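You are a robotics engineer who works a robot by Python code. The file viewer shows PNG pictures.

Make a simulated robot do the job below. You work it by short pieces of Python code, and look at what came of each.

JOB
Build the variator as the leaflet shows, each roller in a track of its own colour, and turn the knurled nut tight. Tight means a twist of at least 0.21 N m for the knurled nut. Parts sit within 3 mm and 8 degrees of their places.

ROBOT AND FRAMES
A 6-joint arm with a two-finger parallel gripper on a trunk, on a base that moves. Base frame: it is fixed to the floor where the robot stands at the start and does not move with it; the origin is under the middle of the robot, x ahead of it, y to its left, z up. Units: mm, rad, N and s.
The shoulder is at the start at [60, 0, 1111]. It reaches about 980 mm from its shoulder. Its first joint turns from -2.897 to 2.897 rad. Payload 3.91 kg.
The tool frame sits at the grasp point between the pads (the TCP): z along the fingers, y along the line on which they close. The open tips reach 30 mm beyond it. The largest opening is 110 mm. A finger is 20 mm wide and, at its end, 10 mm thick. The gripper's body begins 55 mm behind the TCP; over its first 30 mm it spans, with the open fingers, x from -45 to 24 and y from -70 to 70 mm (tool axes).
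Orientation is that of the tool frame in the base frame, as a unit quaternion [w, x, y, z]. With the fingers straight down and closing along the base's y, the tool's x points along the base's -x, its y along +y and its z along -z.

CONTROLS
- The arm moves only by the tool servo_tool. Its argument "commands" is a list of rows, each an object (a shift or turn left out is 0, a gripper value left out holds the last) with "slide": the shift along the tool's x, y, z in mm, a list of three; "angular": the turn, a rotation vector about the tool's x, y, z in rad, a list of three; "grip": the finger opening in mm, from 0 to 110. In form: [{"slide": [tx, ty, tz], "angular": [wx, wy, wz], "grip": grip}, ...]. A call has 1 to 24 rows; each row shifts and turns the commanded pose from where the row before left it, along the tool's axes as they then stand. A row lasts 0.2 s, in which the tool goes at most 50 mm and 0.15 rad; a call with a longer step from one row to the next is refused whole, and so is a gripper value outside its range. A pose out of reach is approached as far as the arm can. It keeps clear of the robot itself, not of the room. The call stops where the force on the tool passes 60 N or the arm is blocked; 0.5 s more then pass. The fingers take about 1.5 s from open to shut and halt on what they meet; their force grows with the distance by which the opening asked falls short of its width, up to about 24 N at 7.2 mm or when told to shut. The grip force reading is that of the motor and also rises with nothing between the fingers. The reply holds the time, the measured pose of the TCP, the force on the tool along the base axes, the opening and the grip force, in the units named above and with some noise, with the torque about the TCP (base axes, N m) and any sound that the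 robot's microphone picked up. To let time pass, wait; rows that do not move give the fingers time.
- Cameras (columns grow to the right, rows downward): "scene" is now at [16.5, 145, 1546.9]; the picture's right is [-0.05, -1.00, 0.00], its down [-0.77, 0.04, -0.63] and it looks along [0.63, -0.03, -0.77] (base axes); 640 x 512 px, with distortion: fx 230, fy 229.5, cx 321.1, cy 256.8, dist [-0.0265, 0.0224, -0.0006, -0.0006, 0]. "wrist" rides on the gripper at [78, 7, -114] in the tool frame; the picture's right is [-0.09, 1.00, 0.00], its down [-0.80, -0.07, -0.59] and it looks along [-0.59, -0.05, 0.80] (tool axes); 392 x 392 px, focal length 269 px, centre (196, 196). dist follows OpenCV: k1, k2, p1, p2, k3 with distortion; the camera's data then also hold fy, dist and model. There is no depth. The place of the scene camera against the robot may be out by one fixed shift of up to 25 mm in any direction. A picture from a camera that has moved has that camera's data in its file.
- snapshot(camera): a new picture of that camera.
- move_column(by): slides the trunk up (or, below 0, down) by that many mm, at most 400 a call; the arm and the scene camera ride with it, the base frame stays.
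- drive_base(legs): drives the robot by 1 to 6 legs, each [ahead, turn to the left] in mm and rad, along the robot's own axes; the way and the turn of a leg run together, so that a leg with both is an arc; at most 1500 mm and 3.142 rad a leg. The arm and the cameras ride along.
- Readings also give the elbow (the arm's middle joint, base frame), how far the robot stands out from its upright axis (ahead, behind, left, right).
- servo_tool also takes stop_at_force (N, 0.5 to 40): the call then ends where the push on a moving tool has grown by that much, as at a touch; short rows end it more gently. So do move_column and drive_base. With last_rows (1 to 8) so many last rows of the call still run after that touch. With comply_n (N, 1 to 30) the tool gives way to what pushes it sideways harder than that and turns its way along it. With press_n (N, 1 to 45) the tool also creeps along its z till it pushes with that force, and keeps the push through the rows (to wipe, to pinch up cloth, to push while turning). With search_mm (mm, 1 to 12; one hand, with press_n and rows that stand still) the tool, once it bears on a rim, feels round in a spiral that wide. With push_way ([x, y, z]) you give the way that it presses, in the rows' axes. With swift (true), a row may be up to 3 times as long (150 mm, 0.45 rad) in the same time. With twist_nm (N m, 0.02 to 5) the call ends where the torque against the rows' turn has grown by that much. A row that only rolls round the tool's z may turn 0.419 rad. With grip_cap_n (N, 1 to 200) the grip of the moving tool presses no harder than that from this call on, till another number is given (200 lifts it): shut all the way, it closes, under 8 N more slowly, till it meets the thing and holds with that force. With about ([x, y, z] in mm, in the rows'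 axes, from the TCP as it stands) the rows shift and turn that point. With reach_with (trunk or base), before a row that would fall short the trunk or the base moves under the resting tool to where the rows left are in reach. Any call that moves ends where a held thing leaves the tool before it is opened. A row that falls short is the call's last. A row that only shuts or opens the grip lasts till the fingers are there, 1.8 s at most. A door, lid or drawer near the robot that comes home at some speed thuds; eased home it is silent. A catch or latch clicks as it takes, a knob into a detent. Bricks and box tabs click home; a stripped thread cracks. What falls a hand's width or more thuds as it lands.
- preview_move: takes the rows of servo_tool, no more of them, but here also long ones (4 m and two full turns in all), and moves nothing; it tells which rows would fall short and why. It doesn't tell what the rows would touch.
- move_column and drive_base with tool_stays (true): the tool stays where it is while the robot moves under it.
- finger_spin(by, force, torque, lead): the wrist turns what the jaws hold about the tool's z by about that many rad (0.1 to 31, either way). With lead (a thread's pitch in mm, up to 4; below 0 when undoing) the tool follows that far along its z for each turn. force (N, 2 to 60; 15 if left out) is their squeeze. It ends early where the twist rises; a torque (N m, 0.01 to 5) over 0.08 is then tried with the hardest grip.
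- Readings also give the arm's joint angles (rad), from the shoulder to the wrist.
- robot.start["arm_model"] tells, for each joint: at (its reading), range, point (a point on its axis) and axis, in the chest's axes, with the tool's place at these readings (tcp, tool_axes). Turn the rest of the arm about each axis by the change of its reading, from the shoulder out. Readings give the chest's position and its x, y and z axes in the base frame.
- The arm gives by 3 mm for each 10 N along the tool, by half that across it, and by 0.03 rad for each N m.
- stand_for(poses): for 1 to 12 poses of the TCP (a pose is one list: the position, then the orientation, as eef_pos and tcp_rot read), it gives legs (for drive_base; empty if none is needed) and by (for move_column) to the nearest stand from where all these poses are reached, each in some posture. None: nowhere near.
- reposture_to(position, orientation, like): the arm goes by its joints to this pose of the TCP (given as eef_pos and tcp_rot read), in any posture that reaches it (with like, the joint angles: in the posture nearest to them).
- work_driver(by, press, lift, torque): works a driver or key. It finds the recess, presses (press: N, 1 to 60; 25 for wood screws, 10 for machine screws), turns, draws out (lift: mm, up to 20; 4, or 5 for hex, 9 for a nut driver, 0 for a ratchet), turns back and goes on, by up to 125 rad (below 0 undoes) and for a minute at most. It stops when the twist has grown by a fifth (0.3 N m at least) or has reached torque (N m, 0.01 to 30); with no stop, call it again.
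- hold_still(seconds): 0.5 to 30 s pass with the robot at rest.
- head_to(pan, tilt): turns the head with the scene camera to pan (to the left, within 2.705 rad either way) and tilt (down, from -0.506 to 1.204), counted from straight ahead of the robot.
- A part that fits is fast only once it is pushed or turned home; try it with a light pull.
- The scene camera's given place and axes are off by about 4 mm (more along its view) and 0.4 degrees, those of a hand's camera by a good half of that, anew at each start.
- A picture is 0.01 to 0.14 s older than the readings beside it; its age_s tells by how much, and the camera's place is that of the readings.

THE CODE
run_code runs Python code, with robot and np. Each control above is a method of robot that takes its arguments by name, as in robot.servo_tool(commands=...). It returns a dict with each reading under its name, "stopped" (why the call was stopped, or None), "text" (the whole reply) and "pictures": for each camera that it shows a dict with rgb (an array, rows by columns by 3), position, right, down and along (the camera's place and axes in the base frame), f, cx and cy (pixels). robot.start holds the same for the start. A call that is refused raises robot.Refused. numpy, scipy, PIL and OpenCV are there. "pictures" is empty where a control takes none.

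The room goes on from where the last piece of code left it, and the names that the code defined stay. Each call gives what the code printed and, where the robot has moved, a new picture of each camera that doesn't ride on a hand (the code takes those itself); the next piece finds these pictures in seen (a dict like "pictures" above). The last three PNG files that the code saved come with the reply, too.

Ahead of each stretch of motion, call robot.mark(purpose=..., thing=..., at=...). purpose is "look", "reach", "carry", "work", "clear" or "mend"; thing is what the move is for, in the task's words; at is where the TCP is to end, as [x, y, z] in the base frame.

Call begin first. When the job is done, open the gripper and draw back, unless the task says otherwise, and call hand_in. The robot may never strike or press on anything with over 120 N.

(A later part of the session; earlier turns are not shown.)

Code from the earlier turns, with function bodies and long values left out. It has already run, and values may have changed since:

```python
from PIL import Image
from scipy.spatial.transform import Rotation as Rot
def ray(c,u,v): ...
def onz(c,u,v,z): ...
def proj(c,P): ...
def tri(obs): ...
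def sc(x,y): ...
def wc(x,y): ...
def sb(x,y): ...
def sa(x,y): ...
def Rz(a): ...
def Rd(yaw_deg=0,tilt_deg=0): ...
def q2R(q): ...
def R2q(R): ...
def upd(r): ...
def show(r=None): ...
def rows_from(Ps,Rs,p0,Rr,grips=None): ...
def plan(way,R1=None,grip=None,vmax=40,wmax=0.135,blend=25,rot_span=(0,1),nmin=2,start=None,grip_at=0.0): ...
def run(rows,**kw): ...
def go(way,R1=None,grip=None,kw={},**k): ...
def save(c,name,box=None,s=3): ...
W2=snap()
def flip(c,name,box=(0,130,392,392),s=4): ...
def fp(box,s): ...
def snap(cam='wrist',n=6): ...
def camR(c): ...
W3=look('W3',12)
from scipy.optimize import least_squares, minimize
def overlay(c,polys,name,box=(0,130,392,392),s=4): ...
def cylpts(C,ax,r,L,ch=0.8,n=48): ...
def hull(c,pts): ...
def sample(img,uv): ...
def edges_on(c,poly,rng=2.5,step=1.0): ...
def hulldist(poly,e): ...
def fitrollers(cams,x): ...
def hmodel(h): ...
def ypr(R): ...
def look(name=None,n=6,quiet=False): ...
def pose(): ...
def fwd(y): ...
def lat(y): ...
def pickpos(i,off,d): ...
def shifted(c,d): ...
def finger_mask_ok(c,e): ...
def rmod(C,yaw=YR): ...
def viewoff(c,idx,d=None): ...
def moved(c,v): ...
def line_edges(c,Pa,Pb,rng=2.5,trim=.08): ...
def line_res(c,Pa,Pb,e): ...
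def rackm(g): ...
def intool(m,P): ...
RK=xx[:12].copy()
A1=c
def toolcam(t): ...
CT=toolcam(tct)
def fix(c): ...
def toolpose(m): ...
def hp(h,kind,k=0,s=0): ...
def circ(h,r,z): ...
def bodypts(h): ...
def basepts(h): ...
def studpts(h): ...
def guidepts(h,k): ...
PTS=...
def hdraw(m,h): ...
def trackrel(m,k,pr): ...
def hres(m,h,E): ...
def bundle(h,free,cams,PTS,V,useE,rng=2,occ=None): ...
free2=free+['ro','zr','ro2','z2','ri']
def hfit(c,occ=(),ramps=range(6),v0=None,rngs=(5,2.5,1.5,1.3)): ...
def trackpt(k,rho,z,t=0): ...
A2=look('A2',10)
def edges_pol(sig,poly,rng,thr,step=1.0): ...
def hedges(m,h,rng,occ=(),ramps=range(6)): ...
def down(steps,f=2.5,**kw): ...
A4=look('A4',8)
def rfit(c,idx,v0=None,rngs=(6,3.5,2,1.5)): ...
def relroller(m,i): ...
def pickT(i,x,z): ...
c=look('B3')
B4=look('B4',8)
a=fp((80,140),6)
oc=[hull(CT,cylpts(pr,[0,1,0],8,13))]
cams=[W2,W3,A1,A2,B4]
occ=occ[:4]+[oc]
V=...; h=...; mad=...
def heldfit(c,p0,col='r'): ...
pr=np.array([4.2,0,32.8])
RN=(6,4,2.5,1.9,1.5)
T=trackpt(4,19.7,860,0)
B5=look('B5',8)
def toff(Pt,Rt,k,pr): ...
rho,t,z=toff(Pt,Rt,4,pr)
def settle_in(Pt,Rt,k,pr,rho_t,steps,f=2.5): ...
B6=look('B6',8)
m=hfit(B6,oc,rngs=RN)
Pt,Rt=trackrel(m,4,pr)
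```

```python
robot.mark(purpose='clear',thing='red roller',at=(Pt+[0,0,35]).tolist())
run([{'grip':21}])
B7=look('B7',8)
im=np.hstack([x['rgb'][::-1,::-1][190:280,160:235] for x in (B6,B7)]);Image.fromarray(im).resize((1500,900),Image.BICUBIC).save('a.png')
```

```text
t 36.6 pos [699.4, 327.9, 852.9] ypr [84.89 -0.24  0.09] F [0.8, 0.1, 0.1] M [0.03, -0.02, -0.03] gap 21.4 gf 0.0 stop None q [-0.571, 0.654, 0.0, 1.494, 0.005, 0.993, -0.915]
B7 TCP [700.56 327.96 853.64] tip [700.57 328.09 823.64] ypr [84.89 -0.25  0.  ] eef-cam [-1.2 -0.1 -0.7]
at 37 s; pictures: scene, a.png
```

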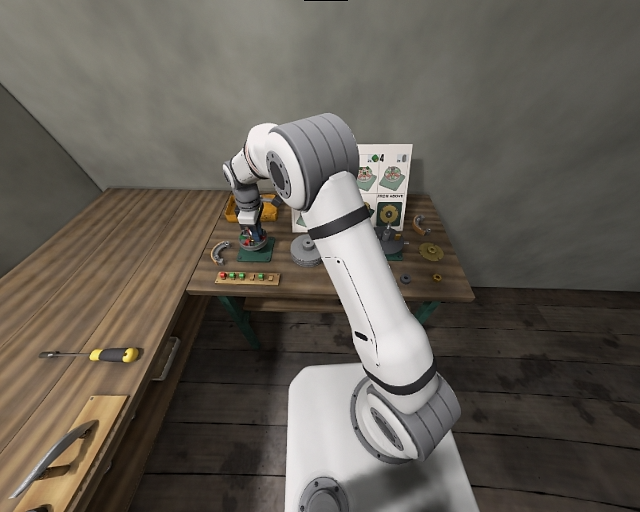

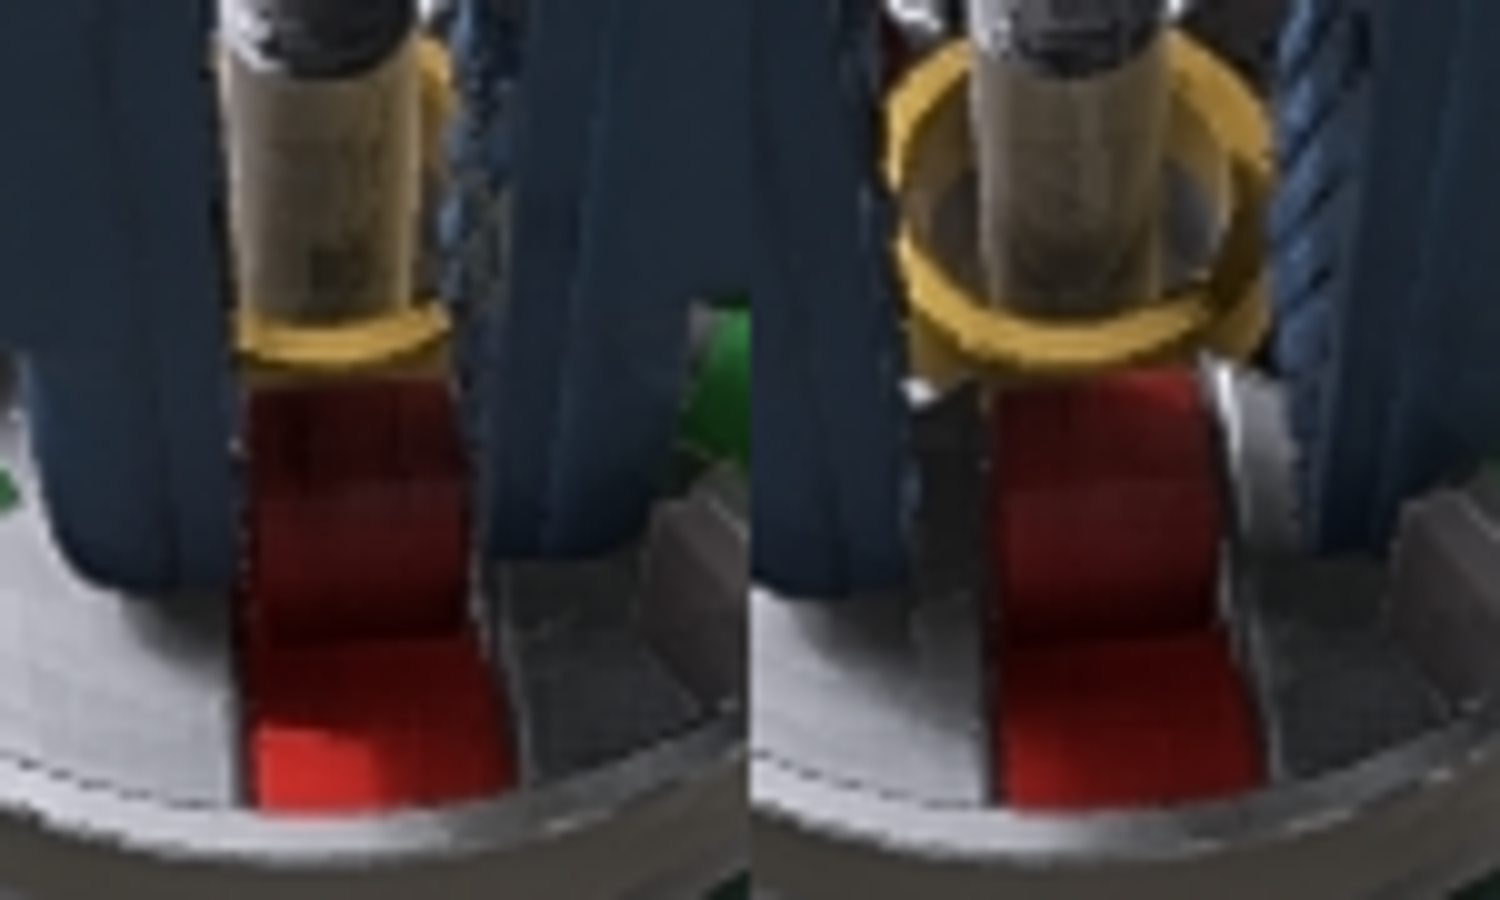

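```python
h_old=dict(h);sF=0.9826
for k_ in ('r0','wr','bd','gin','gout','ro','ro2','ri'): h[k_]*=sF
for k_ in ('zf','zs','zbolt','zg','zr','z2'): h[k_]=812.9+(h_old[k_]-h_old['zf'])*sF
h['zb1']=769;h['zb0']=763
print({k:round(float(v),2) for k,v in h.items()})
def hdraw(m,h): return [hull(m,bodypts(h)),(hull(m,circ(h,h['ri'],h['zr'])),(0,255,255)),(hull(m,circ(h,h['rs'],h['zs'])),(0,255,255))]+[(np.array([hp(h,'ramp',k,1),hp(h,'ramp',k,-1)]),(0,0,255)) for k in range(6)]
trackrel(hfit(A4,occ[2],rngs=RN),2,np.array([5.2,0,30]))
m=hfit(B6,oc,rngs=RN);Pt,Rt=trackrel(m,4,pr)
Pt,Rt=pose()
T=pickT(0,-3.5,32+12)
robot.mark(purpose='reach',thing='red roller',at=(T-[0,0,12]).tolist())
go([Pt+[0,-3,46],[640,350,898],T+[4,-4,35],T],Rd(RK[3]),start=(Pt,Rt),vmax=32,blend=22,rot_span=(0.2,0.9))
C1=look('C1');m=rfit(C1,[0,1,2,4]);Pt,Rt,p=relroller(m,0)
overlay(m,[hull(m,cylpts(q,lat(RK[3]),RK[5],12.5)) for q in rackm(RK)[0]],'a.png',(100,150,392,330),4.5)
```

```text
{'cx': 702.09, 'cy': 346.83, 'dl': -4.9, 'r0': 26.03, 'zf': 812.9, 'wr': 14.05, 'zs': 855.76, 'bd': 46.42, 'zbolt': 772.45, 'gin': 37.27, 'zg': 837.99, 'gout': 45.44, 'rtop': 43.5, 'ztop': 828.0, 'ro': 46.55, 'zr': 827.0, 'ro2': 47.66, 'z2': 809.0, 'ri': 43.91, 'bw': 56.69, 'br': 7.86, 'zb1': 769.0, 'zb0': 763.0, 'rs': 5.0}
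hfit [ 1.98  0.04  0.87 -0.01  0.13  0.01] mad 0.13 {'body': 306, 'inn': 157, 0: 0, 1: 21, 2: 0, 3: 12, 4: 0, 5: 0}
roller rho,t,z [ 22.19   0.14 820.96] tip [ 16.99   0.14 820.96] ypr [-34.86   0.01   0.  ] track 145.1
hfit [-0.07  0.93  0.12 -0.27 -0.02 -0.01] mad 0.21 {'body': 208, 'inn': 150, 0: 0, 1: 0, 2: 0, 3: 21, 4: 0, 5: 16}
roller rho,t,z [ 22.83  -0.   820.91] tip [ 18.62   0.01 823.71] ypr [84.88  0.01 -0.06] track 265.1
t 41.1 pos [575.3, 435.7, 827.7] ypr [-4.7   0.22 -0.24] F [-0.1, 0.2, -0.5] M [-0.01, 0.02, 0.03] gap 21.4 gf 0.0 stop None q [-0.848, 0.635, 0.0, 1.609, -0.002, 0.904, 0.932]
C1 TCP [575.04 435.61 826.62] tip [574.92 435.36 796.62] ypr [-4.7   0.18 -0.48] eef-cam [0.3 0.1 1.1]
rfit [ 1.27  1.12  1.24 -0.15  0.13 -0.05] mad 0.17
roller 0 in tool [-3.59 -1.03 44.37] ypr [-4.75  0.29 -0.65]
at 41 s; pictures: scene, a.png
```

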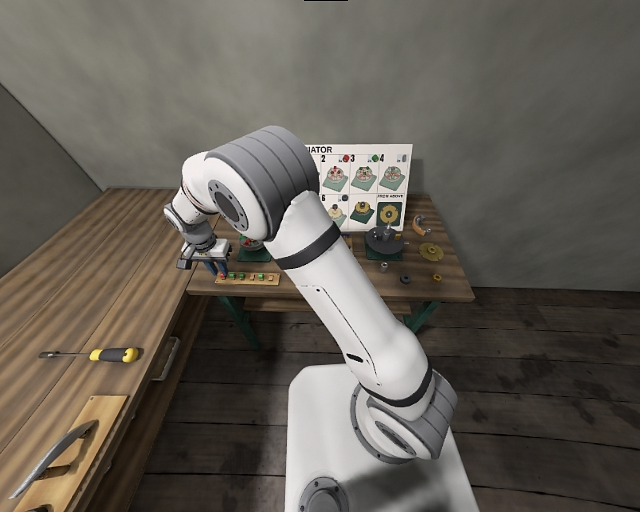

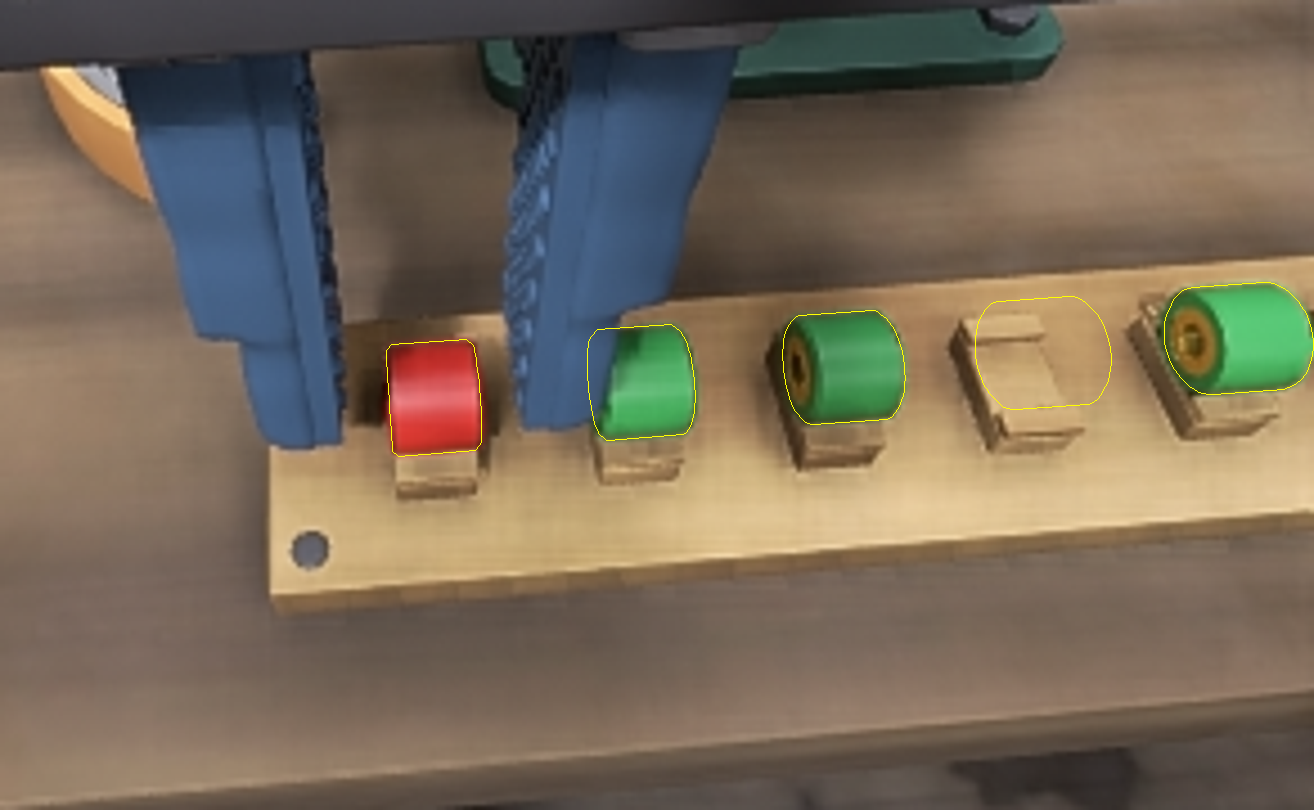

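```python
def grab(i,idx,x,z,Pt,Rt,col,zr=(29,33.6)):
    T=pickT(i,x,z)
    go([T],Rd(RK[3]),start=(Pt,Rt),vmax=6,kw=dict(stop_at_force=4))
    c=look('pre');m=rfit(c,idx);Pt,Rt,p=relroller(m,i)
    assert abs(p[1])<1.5 and zr[0]<p[2]<zr[1],'off'
    r=run([{'grip':0}],grip_cap_n=10)
    assert 11<r['finger_gap']<14
    c=look('held');pr=heldfit(c,(p[0],0,p[2]),col);print('held',pr)
    return Pt,Rt,np.array([(p[0]+pr[0])/2,0,p[2]])
Pt,Rt,pr=grab(0,[0,1,2,4],-3.5,31.8,Pt,Rt,'r')
k=0;psi=30+h['dl']
T=trackpt(k,23-abs(pr[0]),872)
robot.mark(purpose='carry',thing='red roller',at=(T-[0,0,19]).tolist())
go([Pt+[0,0,50],[650,400,902],T+[0,3,30],T],Rd(psi),start=(Pt,Rt),vmax=28,blend=22,rot_span=(0.1,0.75))
C4=look('C4',8);print(heldfit(C4,pr))
def rocc(m,ks): return [hull(m,cylpts(trackpt(k,22.7,820.9),lat(30+60*k+h['dl']),8.5,13.5)) for k in ks]
oc=[hull(CT,cylpts(pr,[0,1,0],8,13))]
m=hfit(C4,oc+rocc(C4,[2,4]),ramps=[0,1,3,5],rngs=RN);Pt,Rt=trackrel(m,0,pr)
overlay(m,hdraw(m,h)+[(o,(255,255,255)) for o in oc+rocc(m,[2,4])],'b.png',(100,160,310,360),6)
```

```text
t 42.2 pos [574.1, 433.5, 815.9] ypr [-4.93  0.03  0.69] F [-0.7, 0.1, -0.4] M [0.02, 0.03, -0.01] gap 21.4 gf 0.0 stop None q [-0.845, 0.642, 0.0, 1.634, 0.009, 0.857, 0.925]
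pre TCP [576.27 432.9  815.74] tip [576.29 433.15 785.74] ypr [-4.98  0.    0.48] eef-cam [-2.2  0.6  0.2]
rfit [ 0.48  2.49 -0.03 -0.37  0.27 -0.16] mad 0.19
roller 0 in tool [-3.19  0.34 32.06] ypr [-5.14  0.24  0.08]
t 43.6 pos [574.2, 433.6, 815.7] ypr [-4.93  0.03  0.69] F [-0.9, -0.2, -0.4] M [0.04, 0.02, -0.02] gap 12.6 gf 8.6 stop None q [-0.843, 0.642, 0.0, 1.632, 0.009, 0.857, 0.925]
held TCP [576.45 433.09 815.53] tip [576.47 433.33 785.53] ypr [-4.98  0.01  0.47] eef-cam [-2.3  0.5  0.2]
held [-3.19 -0.12 32.06]
t 46.4 pos [716.7, 352.2, 872.1] ypr [25.29 -0.75  0.18] F [0.6, 0.2, 0.3] M [0.01, 0.02, 0.02] gap 12.5 gf 8.5 stop None q [-0.592, 0.696, 0.0, 1.361, 0.0, 1.072, 0.148]
C4 TCP [718.59 352.07 872.1 ] tip [718.93 352.24 842.1 ] ypr [25.33 -0.73  0.01] eef-cam [-1.9  0.1  0. ]
[-4.37 -0.09 32.06]
hfit [ 0.28  1.04 -0.46 -0.19 -0.05 -0.01] mad 0.15 {'body': 403, 'inn': 183, 0: 0, 1: 27, 3: 39, 5: 18}
roller rho,t,z [ 21.36  -1.9  839.58] tip [ 18.14  -1.91 841.61] ypr [25.32 -0.69 -0.18] track 25.1
at 46 s; pictures: scene, b.png
```

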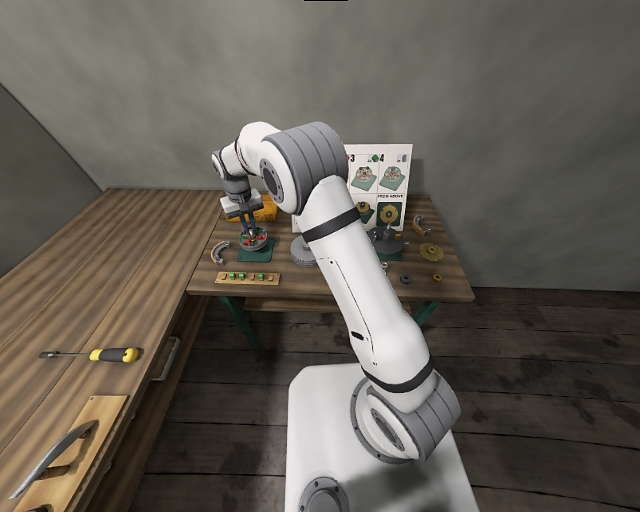

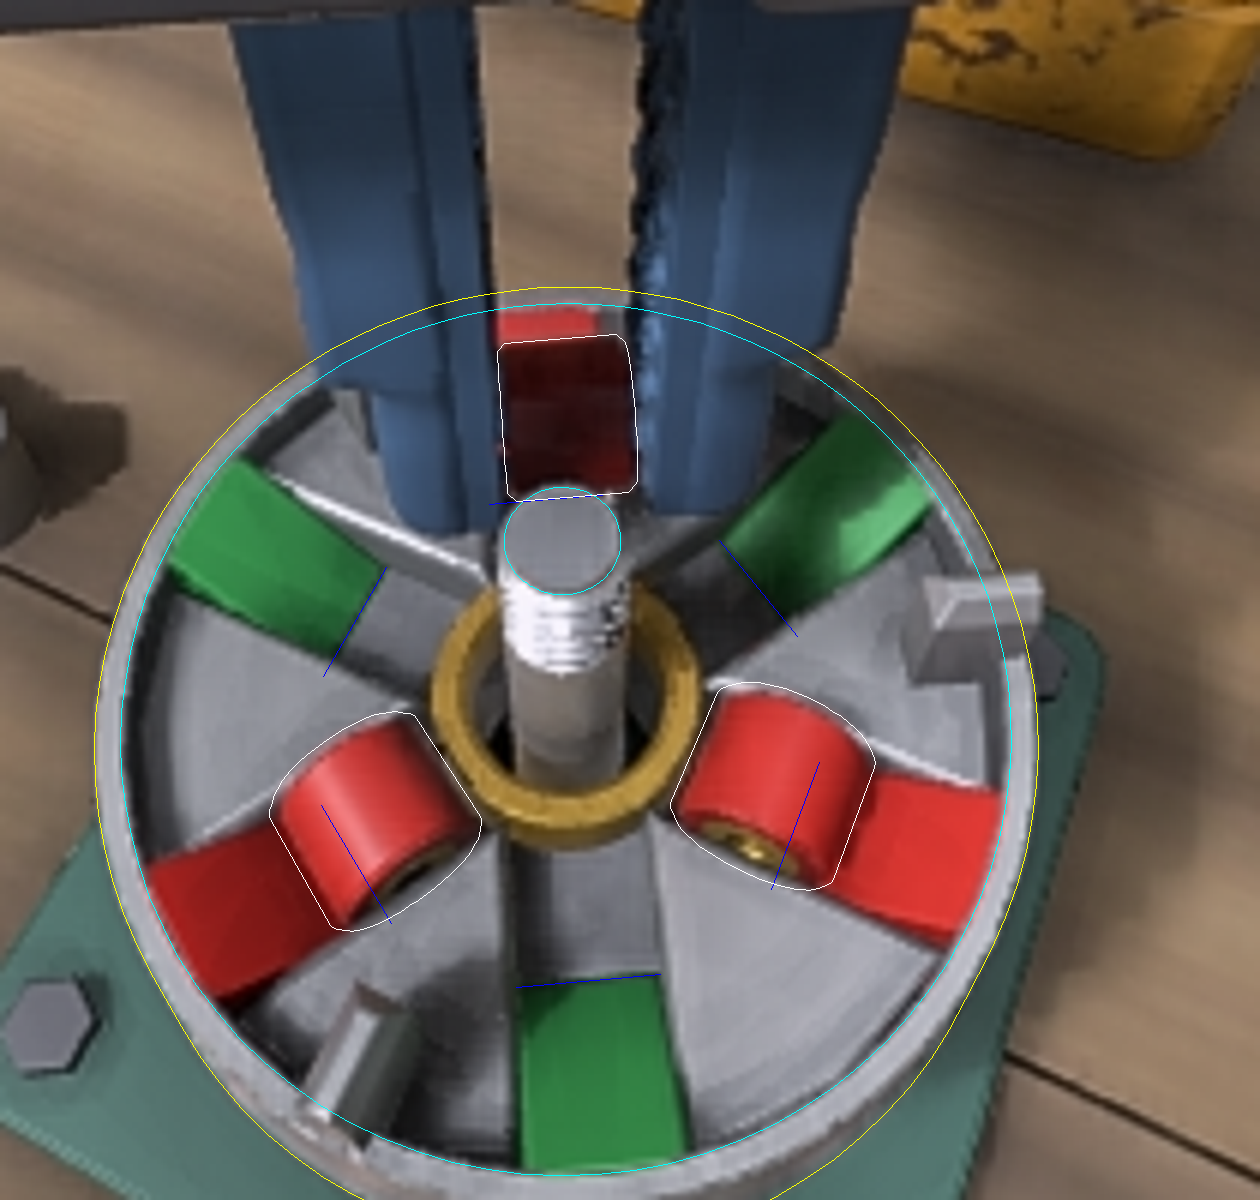

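```python
def toward(Pt,Rt,k,pr,rho_t,z_t,f=3,vmax=5):
    P=Pt+Rt@pr;d=trackpt(k,rho_t,z_t)-P
    way=[Pt+d*[1,1,.45],Pt+d] if abs(d[2])>5 else [Pt+d]
    return go(way,None,start=(Pt,Rt),vmax=vmax,blend=4,kw=dict(stop_at_force=f))
def check(name,k,pr,placed,ramps,img='b.png'):
    c=look(name,8);oc=[hull(CT,cylpts(pr,[0,1,0],8,13))]
    m=hfit(c,oc+rocc(c,placed),ramps=ramps,rngs=RN);Pt,Rt=trackrel(m,k,pr)
    uv=proj(m,np.array([h['cx'],h['cy'],h['zr']]))[0];x0=int(392-uv[0]-110);y0=int(392-uv[1]-105)
    overlay(m,hdraw(m,h),img,(x0,y0,x0+220,min(392,y0+205)),5.5)
    return c,m,Pt,Rt
toward(Pt,Rt,0,pr,23,830.5)
C5,m,Pt,Rt=check('C5',0,pr,[2,4],[1,3,5])
```

```text
t 47.3 pos [718.7, 355.5, 862.6] ypr [25.29 -0.75  0.18] F [1.2, 0.1, -0.4] M [-0.05, 0.0, 0.03] gap 12.5 gf 8.2 stop None q [-0.593, 0.712, 0.0, 1.36, 0.0, 1.058, 0.152]
C5 TCP [718.94 355.31 862.19] tip [719.29 355.45 832.19] ypr [25.28 -0.72 -0.04] eef-cam [-0.2  0.2  0.4]
hfit [ 0.9   0.41  0.62 -0.19  0.04 -0.01] mad 0.15 {'body': 423, 'inn': 194, 1: 28, 3: 41, 5: 26}
roller rho,t,z [ 23.16   0.11 830.64] tip [ 19.95   0.1  832.67] ypr [25.27 -0.61 -0.2 ] track 25.1
at 47 s; pictures: scene, b.png
```

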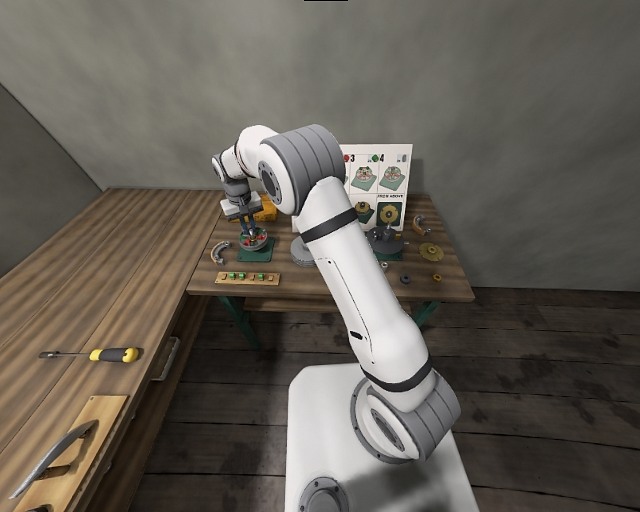

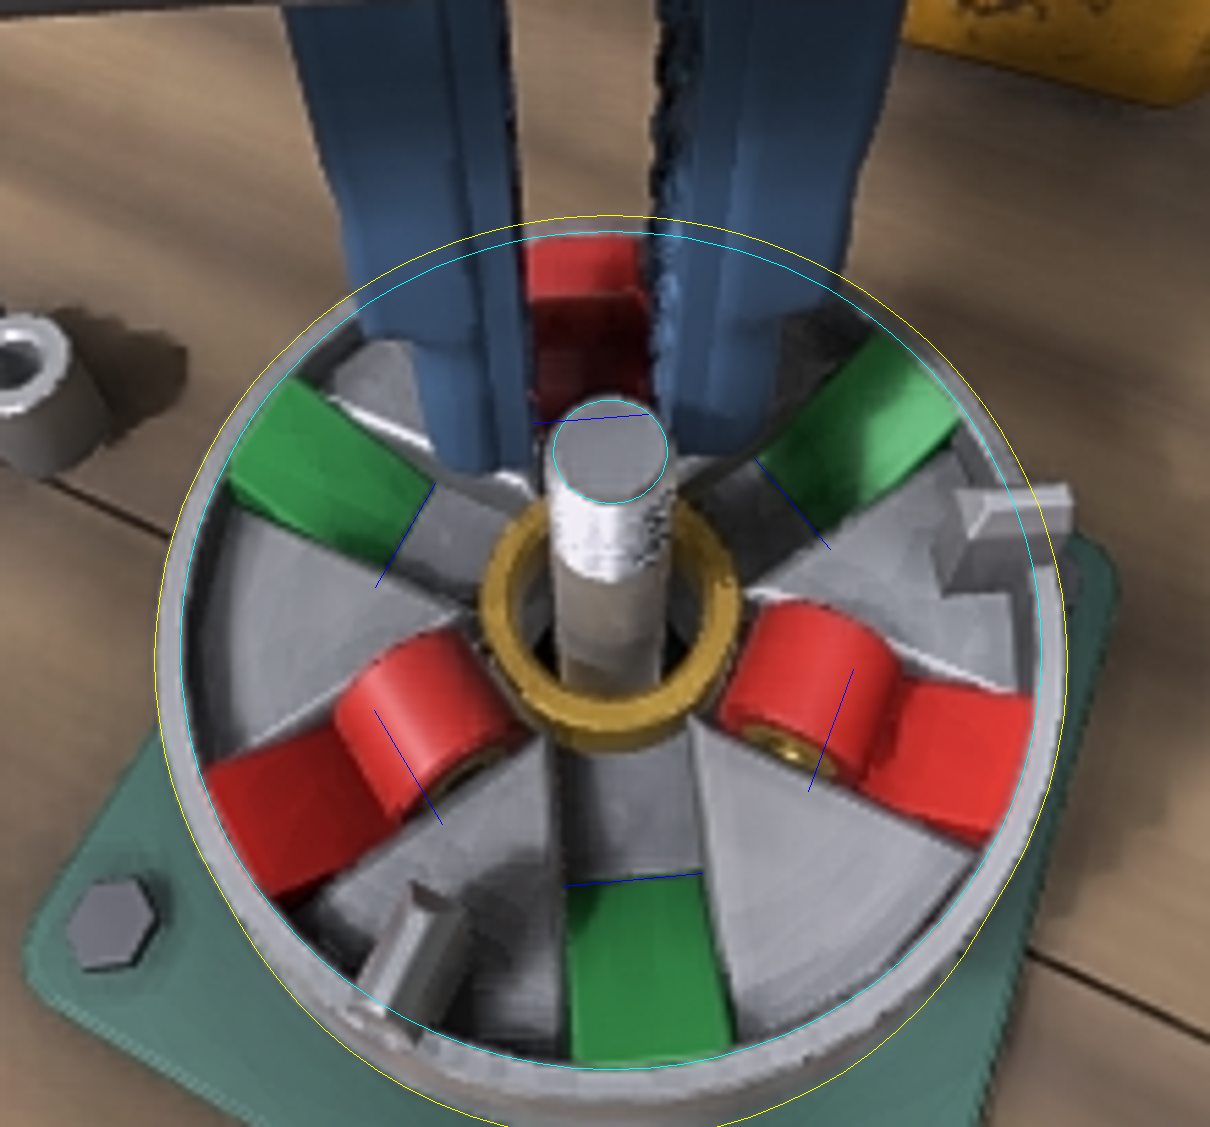

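```python
r=settle_in(Pt,Rt,0,pr,22.9,[1.5,2,2,1.5,1,1,1,1,1])
C6,m6,Pt,Rt=check('C6',0,pr,[2,4],[1,3,5])
def wdraw(zw,w=14.05,zb=822,bo=13.5):
    out=[]
    for k in range(6):
        for s in (1,-1): out.append((np.array([trackpt(k,w/2*3**.5,zw,s*w/2),trackpt(k,43,zw,s*w/2)]),(255,0,255)))
    out.append((circ(h,bo,zb),(0,255,255)));out.append((circ(h,bo,h['zf']),(0,128,255)));out.append((circ(h,10,zb),(0,255,255)))
    return out
overlay(m6,wdraw(819.5)+[(hull(m6,cylpts(trackpt(k,22.7,820.9),lat(30+60*k+h['dl']),8,12.8)),(255,255,255)) for k in (2,4)],'a.png',(125,215,275,330),10)
```

```text
t 49.4 pos [718.3, 355.3, 851.7] ypr [25.29 -0.75  0.18] F [0.1, -1.0, 0.2] M [-0.01, -0.02, -0.02] gap 12.5 gf 8.3 stop None q [-0.593, 0.724, 0.0, 1.37, 0.0, 1.033, 0.152]
C6 TCP [719.85 354.12 852.01] tip [720.22 354.2  822.02] ypr [25.29 -0.72 -0.16] eef-cam [-1.5  1.2 -0.3]
hfit [ 0.13  1.77 -0.27 -0.11  0.07  0.  ] mad 0.14 {'body': 448, 'inn': 206, 1: 29, 3: 40, 5: 0}
roller rho,t,z [ 23.36   0.35 819.57] tip [ 20.14   0.35 821.6 ] ypr [25.29 -0.61 -0.23] track 25.1
at 49 s; pictures: scene, b.png, a.png
```

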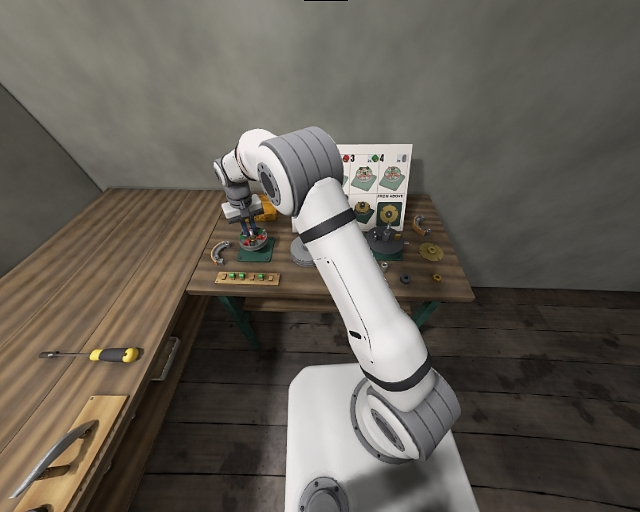

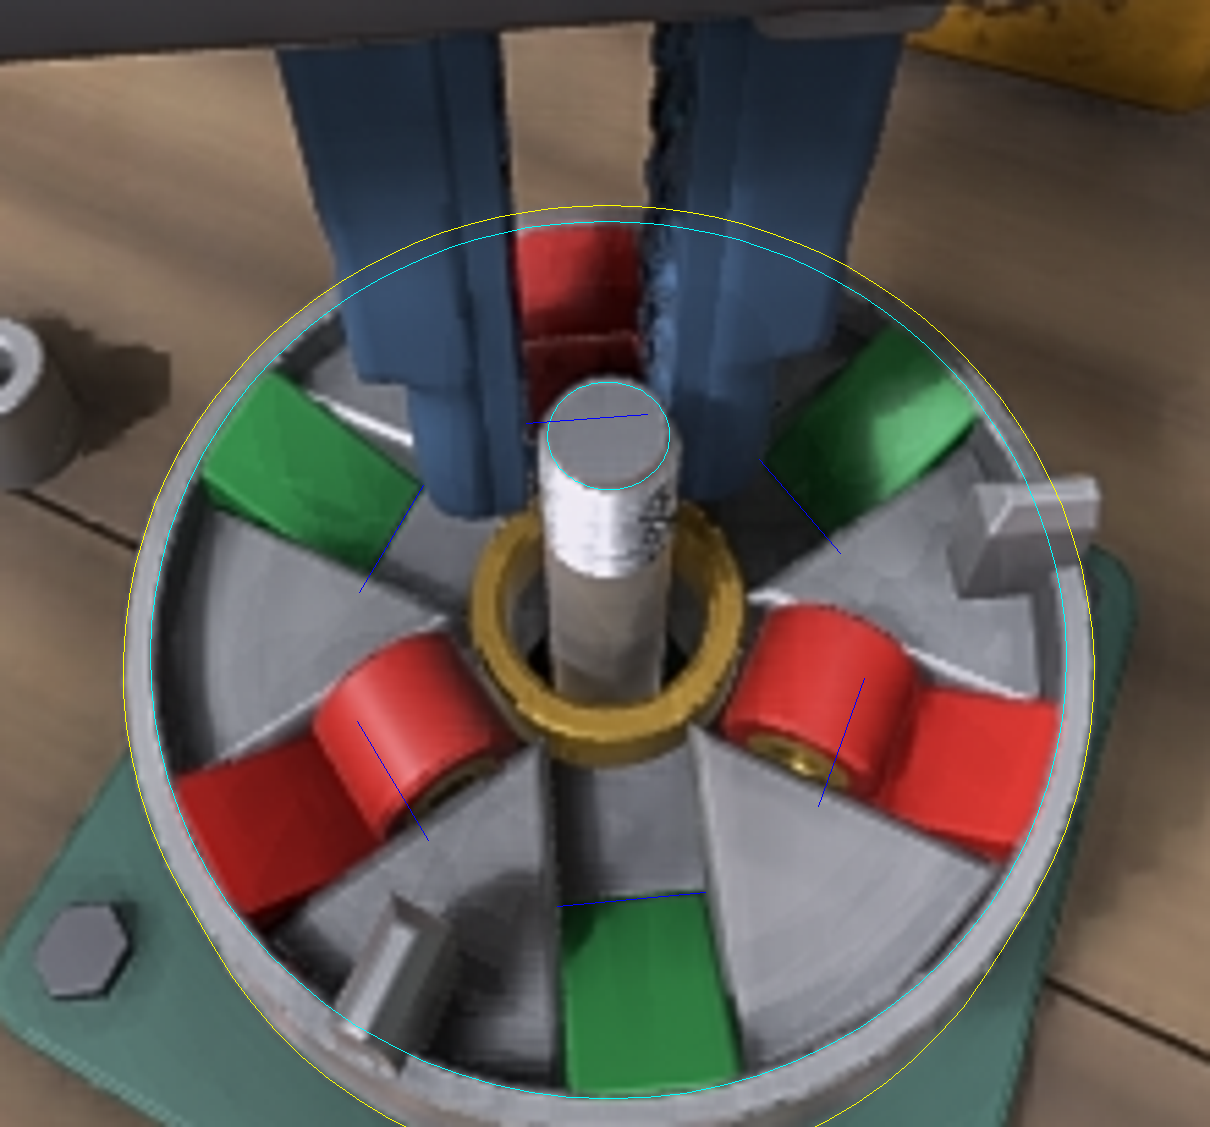

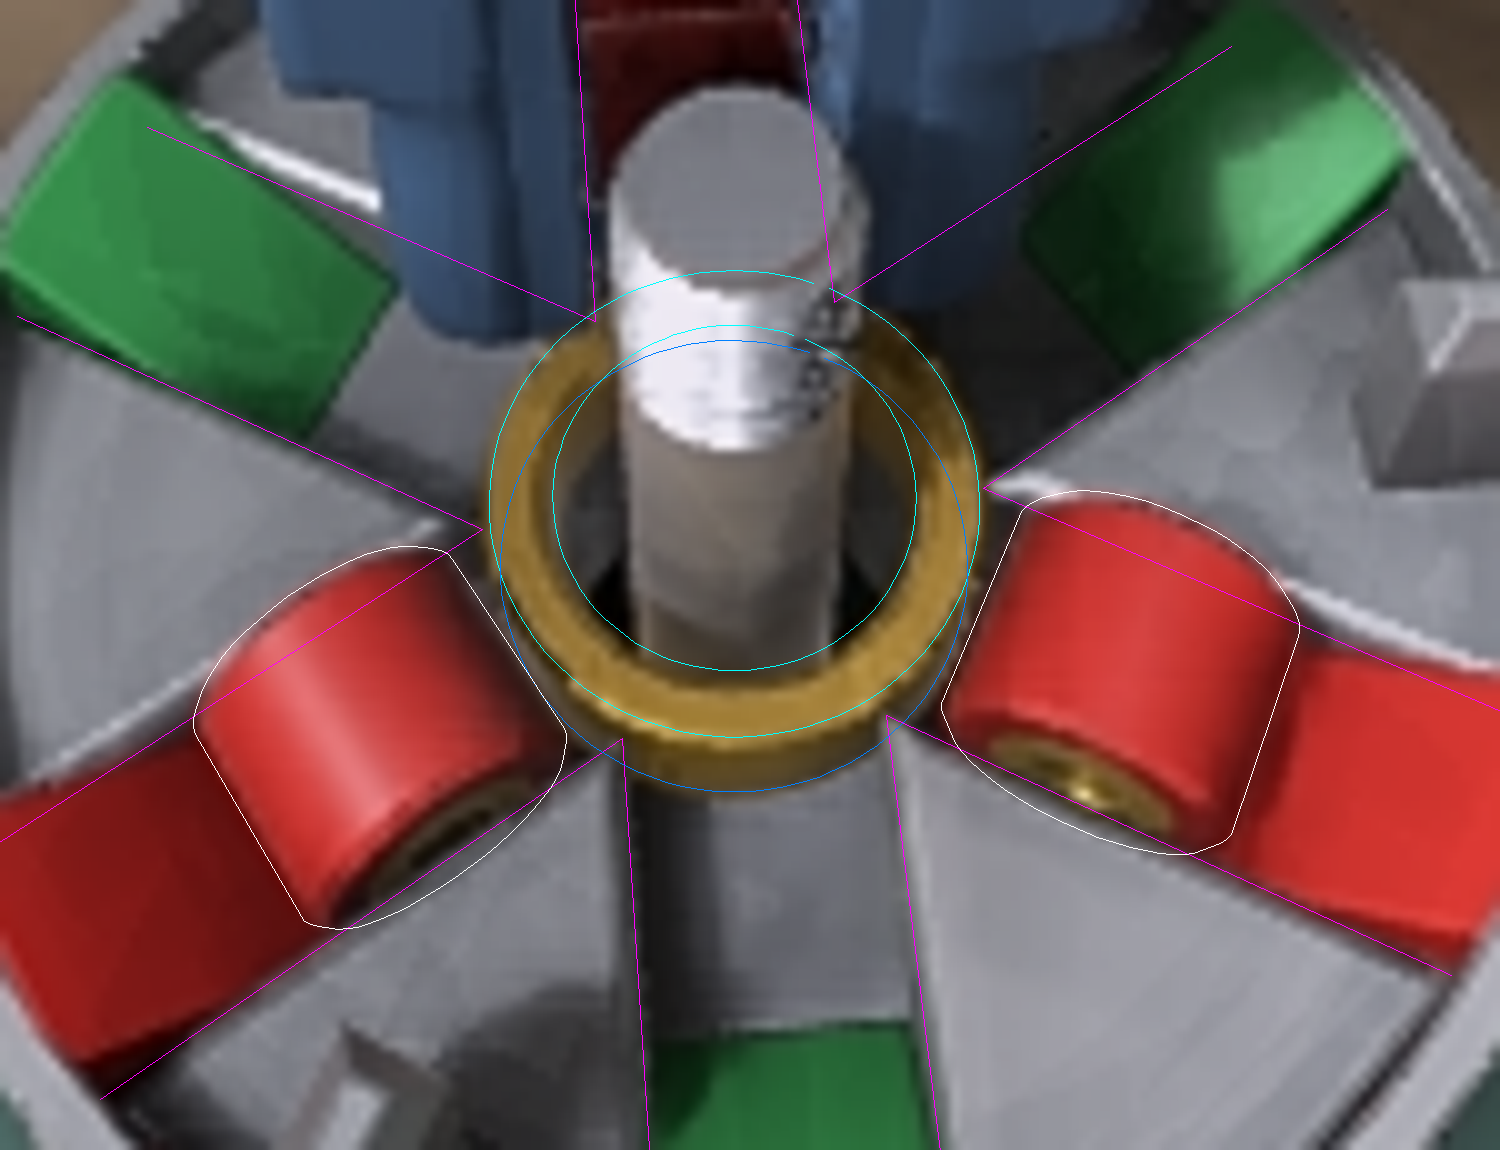

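```python
robot.mark(purpose='clear',thing='red roller',at=(Pt+[0,0,35]).tolist())
run([{'grip':21}])
Pt,Rt=pose()
T=pickT(1,-3.2,33+11)
robot.mark(purpose='reach',thing='green roller',at=(T-[0,0,11]).tolist())
go([Pt+[1,1,50],[650,392,900],T+[4,-1,35],T],Rd(RK[3]),start=(Pt,Rot.from_matrix(np.array([Rt,Rd(25.2)])).mean().as_matrix()),vmax=32,blend=22,rot_span=(0.25,0.9))
D1=look('D1');m=rfit(D1,[1,2,4]);Pt,Rt,p=relroller(m,1)
overlay(m,[hull(m,cylpts(q,lat(RK[3]),RK[5],12.5)) for q in rackm(RK)[0]],'a.png',(70,150,392,330),4.5)
```

```text
t 50.0 pos [718.5, 355.3, 851.3] ypr [25.29 -0.75  0.18] F [-1.3, -0.1, 0.1] M [-0.01, -0.01, 0.01] gap 21.3 gf 0.1 stop None q [-0.593, 0.724, 0.0, 1.37, 0.0, 1.033, 0.152]
t 52.3 pos [572.6, 406.7, 826.7] ypr [-5.16  0.03  0.57] F [-0.3, 0.7, -0.5] M [0.0, 0.02, 0.02] gap 21.3 gf 0.0 stop None q [-0.817, 0.585, 0.0, 1.705, 0.009, 0.843, 0.899]
D1 TCP [572.29 406.26 825.59] tip [572.29 406.53 795.59] ypr [-5.06  0.04  0.51] eef-cam [0.3 0.4 1.1]
rfit [ 1.61  2.3   1.26 -0.15  0.15 -0.06] mad 0.17
roller 1 in tool [-3.49 -3.61 43.29] ypr [-5.12  0.17  0.35]
at 52 s; pictures: scene, a.png
```

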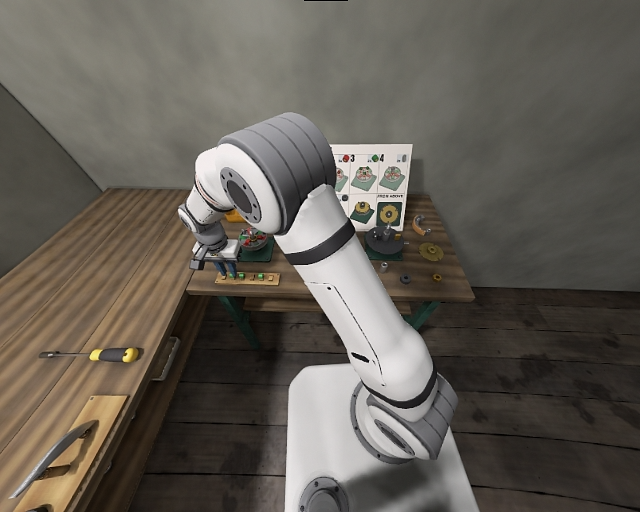

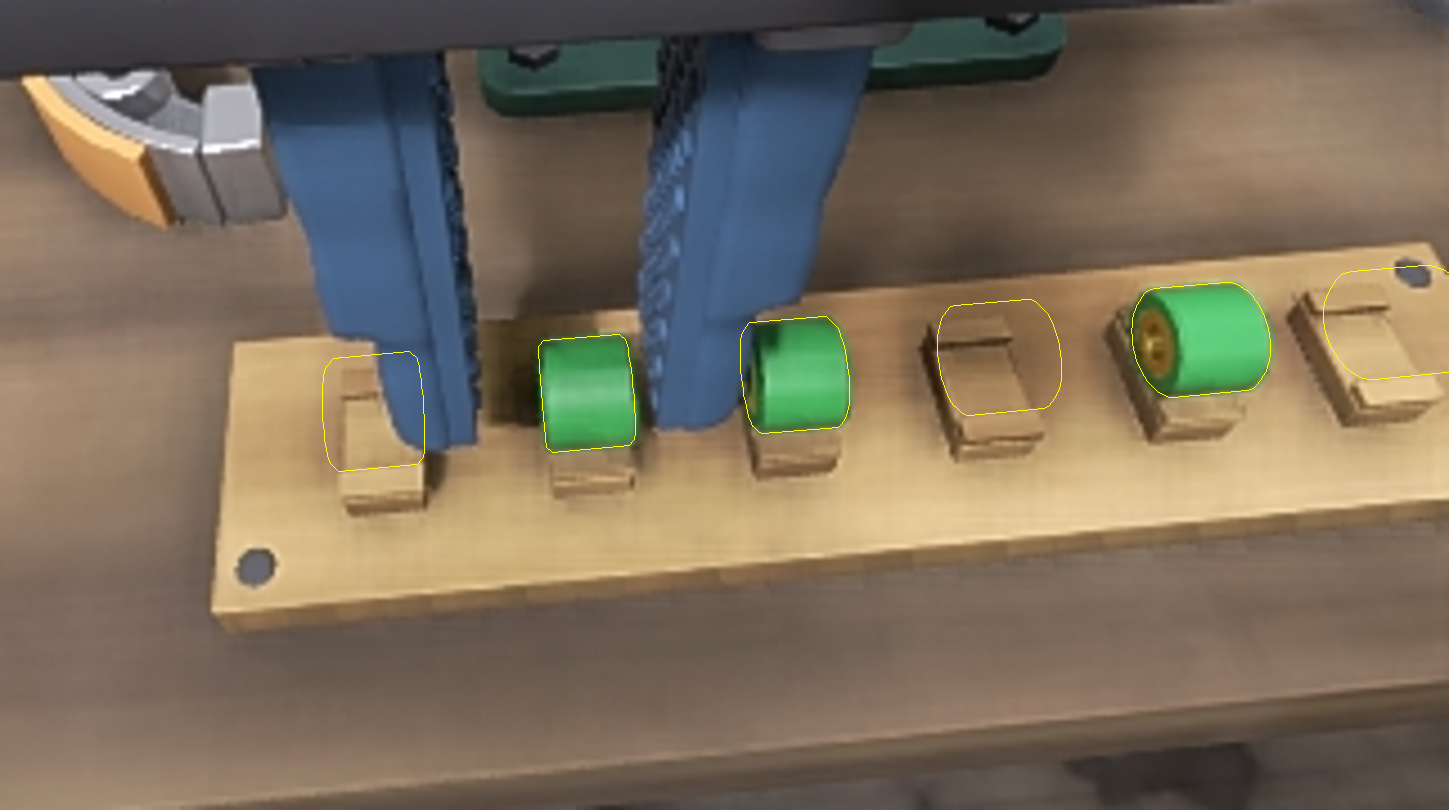

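```python
def grab(i,idx,x,z,Pt,Rt,col,zr=(32.2,33.9)):
    C=rackm(RK)[0][i];T=C-Rt@np.array([x,0,z]);d=T-Pt
    go([Pt+d*[1,1,.4],T],None,start=(Pt,Rt),vmax=5,blend=4,kw=dict(stop_at_force=4))
    c=look('pre');m=rfit(c,idx);Pt,Rt,p=relroller(m,i)
    if not(abs(p[1])<1.3 and zr[0]<p[2]<zr[1] and abs(p[0]-x)<1.5):
        run([{'slide':[float(p[0]-x),float(p[1]),float(p[2]-z)]}],stop_at_force=4)
        c=look('pre');m=rfit(c,idx);Pt,Rt,p=relroller(m,i)
    assert abs(p[1])<1.5 and 31.5<p[2]<34.2,'off'
    r=run([{'grip':0}],grip_cap_n=10)
    assert 11<r['finger_gap']<14
    c=look('held');pr=heldfit(c,(p[0],0,p[2]),col);print('held',pr)
    return Pt,Rt,np.array([(p[0]+pr[0])/2,0,p[2]])
Pt,Rt,pr=grab(1,[1,2,4],-3.2,33.1,Pt,Rt,'g')
k=1;psi=90+h['dl']
T=trackpt(k,23-abs(pr[0]),873)
robot.mark(purpose='carry',thing='green roller',at=(T-[0,0,13]).tolist())
Pt,Rt=pose()
go([Pt+[0,0,50],[645,388,900],T+[0,3,28],T],Rd(psi),start=(Pt,Rot.from_matrix(np.array([Rt,Rd(RK[3])])).mean().as_matrix()),vmax=28,blend=22,rot_span=(0.08,0.78))
D4,m,Pt,Rt=check('D4',1,pr,[0,2,4],[1,3,5]);print(heldfit(D4,pr,'g'))
```

```text
t 53.3 pos [572.4, 403.7, 816.2] ypr [-5.04  0.03  0.57] F [-0.1, 0.8, -0.5] M [0.03, 0.0, 0.03] gap 21.3 gf 0.0 stop None q [-0.81, 0.593, 0.0, 1.724, 0.009, 0.817, 0.892]
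pre TCP [573.56 402.5  816.05] tip [573.58 402.74 786.05] ypr [-5.11 -0.    0.46] eef-cam [-1.2  1.2  0.1]
rfit [ 0.51  1.42  0.05 -0.1   0.26  0.02] mad 0.18
roller 1 in tool [-3.16  0.89 32.4 ] ypr [-5.08  0.25  0.34]
t 54.5 pos [572.6, 403.7, 816.7] ypr [-5.04  0.03  0.57] F [-0.6, -0.2, 2.2] M [-0.04, -0.01, -0.01] gap 12.3 gf 8.8 stop None q [-0.81, 0.593, 0.0, 1.723, 0.009, 0.819, 0.892]
held TCP [573.55 401.53 817.3 ] tip [573.54 401.71 787.3 ] ypr [-5.06  0.04  0.34] eef-cam [-1.   2.2 -0.6]
held [-2.69 -0.16 32.4 ]
t 59.1 pos [703.2, 367.9, 872.2] ypr [85.22 -0.49 -0.14] F [0.6, -0.5, -0.3] M [0.02, 0.0, -0.01] gap 12.3 gf 8.8 stop None q [-0.623, 0.691, 0.0, 1.372, 0.005, 1.073, -0.866]
D4 TCP [703.72 368.4  871.84] tip [703.81 368.64 841.84] ypr [85.14 -0.46 -0.13] eef-cam [-0.5 -0.5  0.4]
hfit [-0.69 -0.33 -0.56 -0.01 -0.16 -0.01] mad 0.2 {'body': 374, 'inn': 185, 1: 4, 3: 33, 5: 30}
roller rho,t,z [ 24.44   0.38 838.93] tip [ 21.5   0.4 841.3] ypr [85.14 -0.46 -0.3 ] track 85.1
[-4.48  0.07 32.4 ]
at 59 s; pictures: scene, b.png
```

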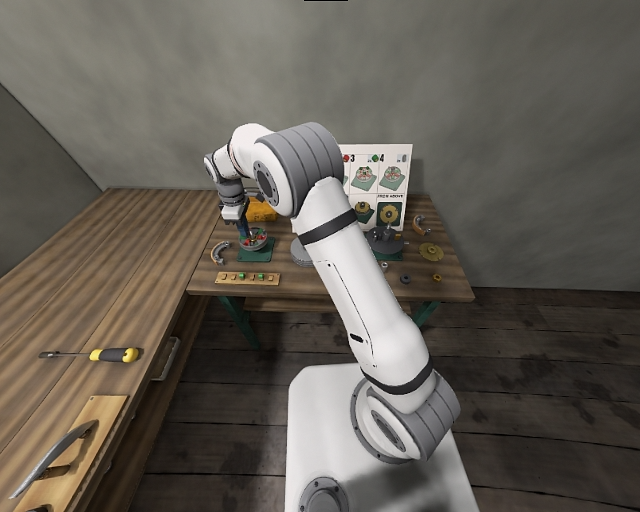

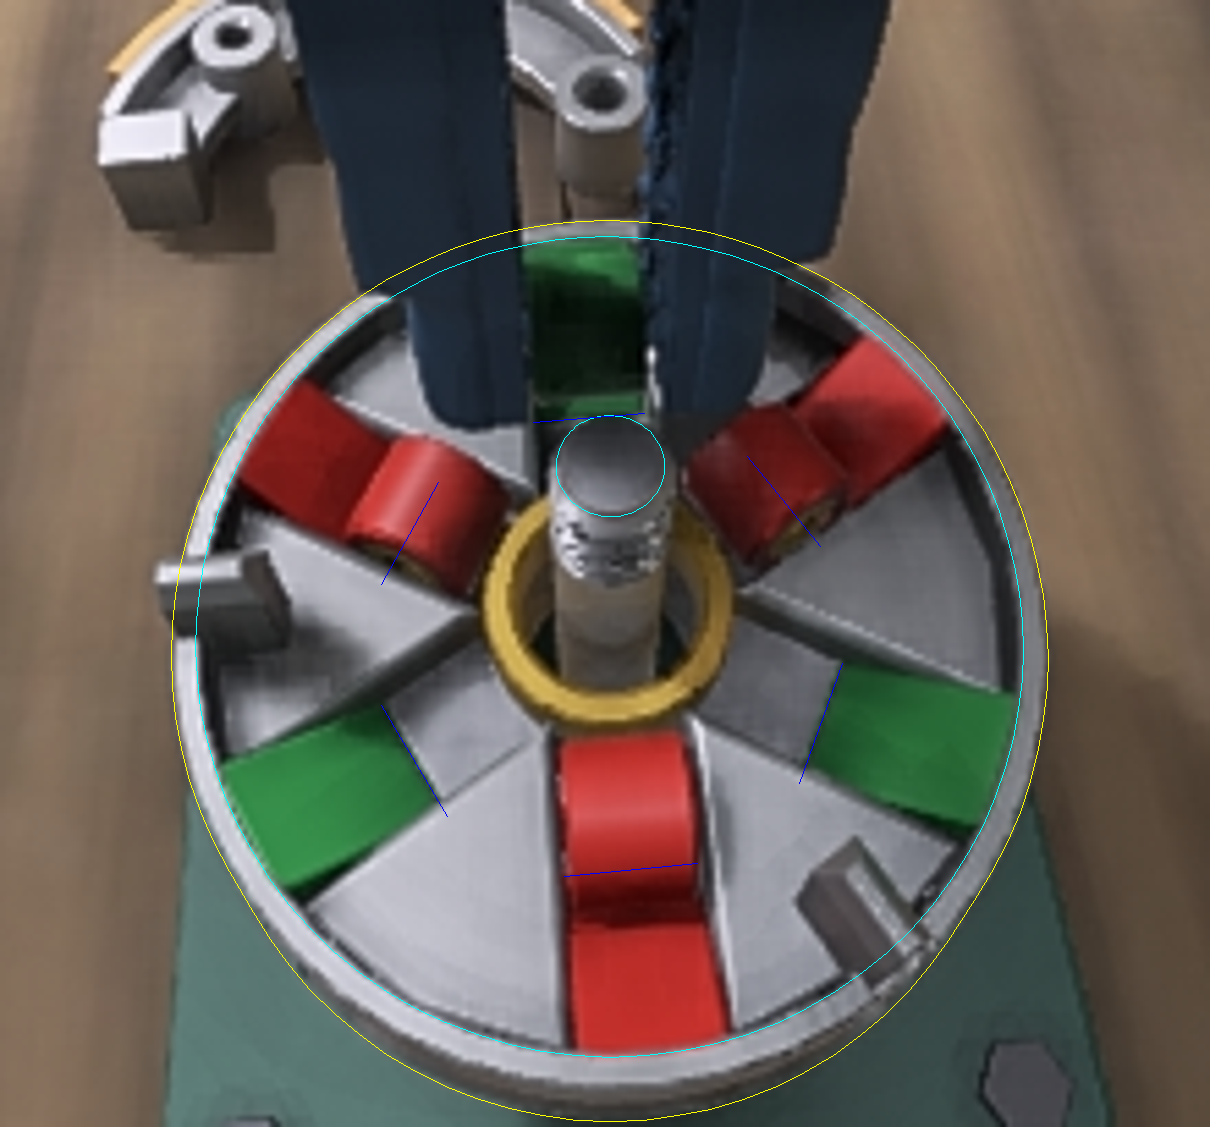

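```python
pr=np.array([-2.9,0,32.8])
toward(Pt,Rt,1,pr,22.9,829.5)
D5,m,Pt,Rt=check('D5',1,pr,[0,2,4],[3,5])
g_=dict(D5);g_['rgb']=(255*(D5['rgb']/255.)**.6).astype(np.uint8)
overlay(g_,[(hull(CT,cylpts(pr,[0,1,0],8,12.8)),(255,255,255))],'a.png',(150,195,245,275),12)
```

```text
t 60.0 pos [703.2, 366.7, 863.1] ypr [85.22 -0.57 -0.06] F [-0.1, 0.5, 0.2] M [0.04, 0.02, 0.0] gap 12.3 gf 8.3 stop None q [-0.62, 0.698, 0.0, 1.384, 0.005, 1.054, -0.869]
D5 TCP [703.74 365.77 862.79] tip [703.92 365.96 832.79] ypr [85.15 -0.4  -0.31] eef-cam [-0.5  0.9  0.3]
hfit [-0.34  0.71  0.27 -0.05 -0.16  0.  ] mad 0.17 {'body': 378, 'inn': 191, 3: 34, 5: 30}
roller rho,t,z [ 22.72  -0.21 830.24] tip [ 19.81  -0.19 833.02] ypr [85.16 -0.36 -0.47] track 85.1
at 60 s; pictures: scene, b.png, a.png
```

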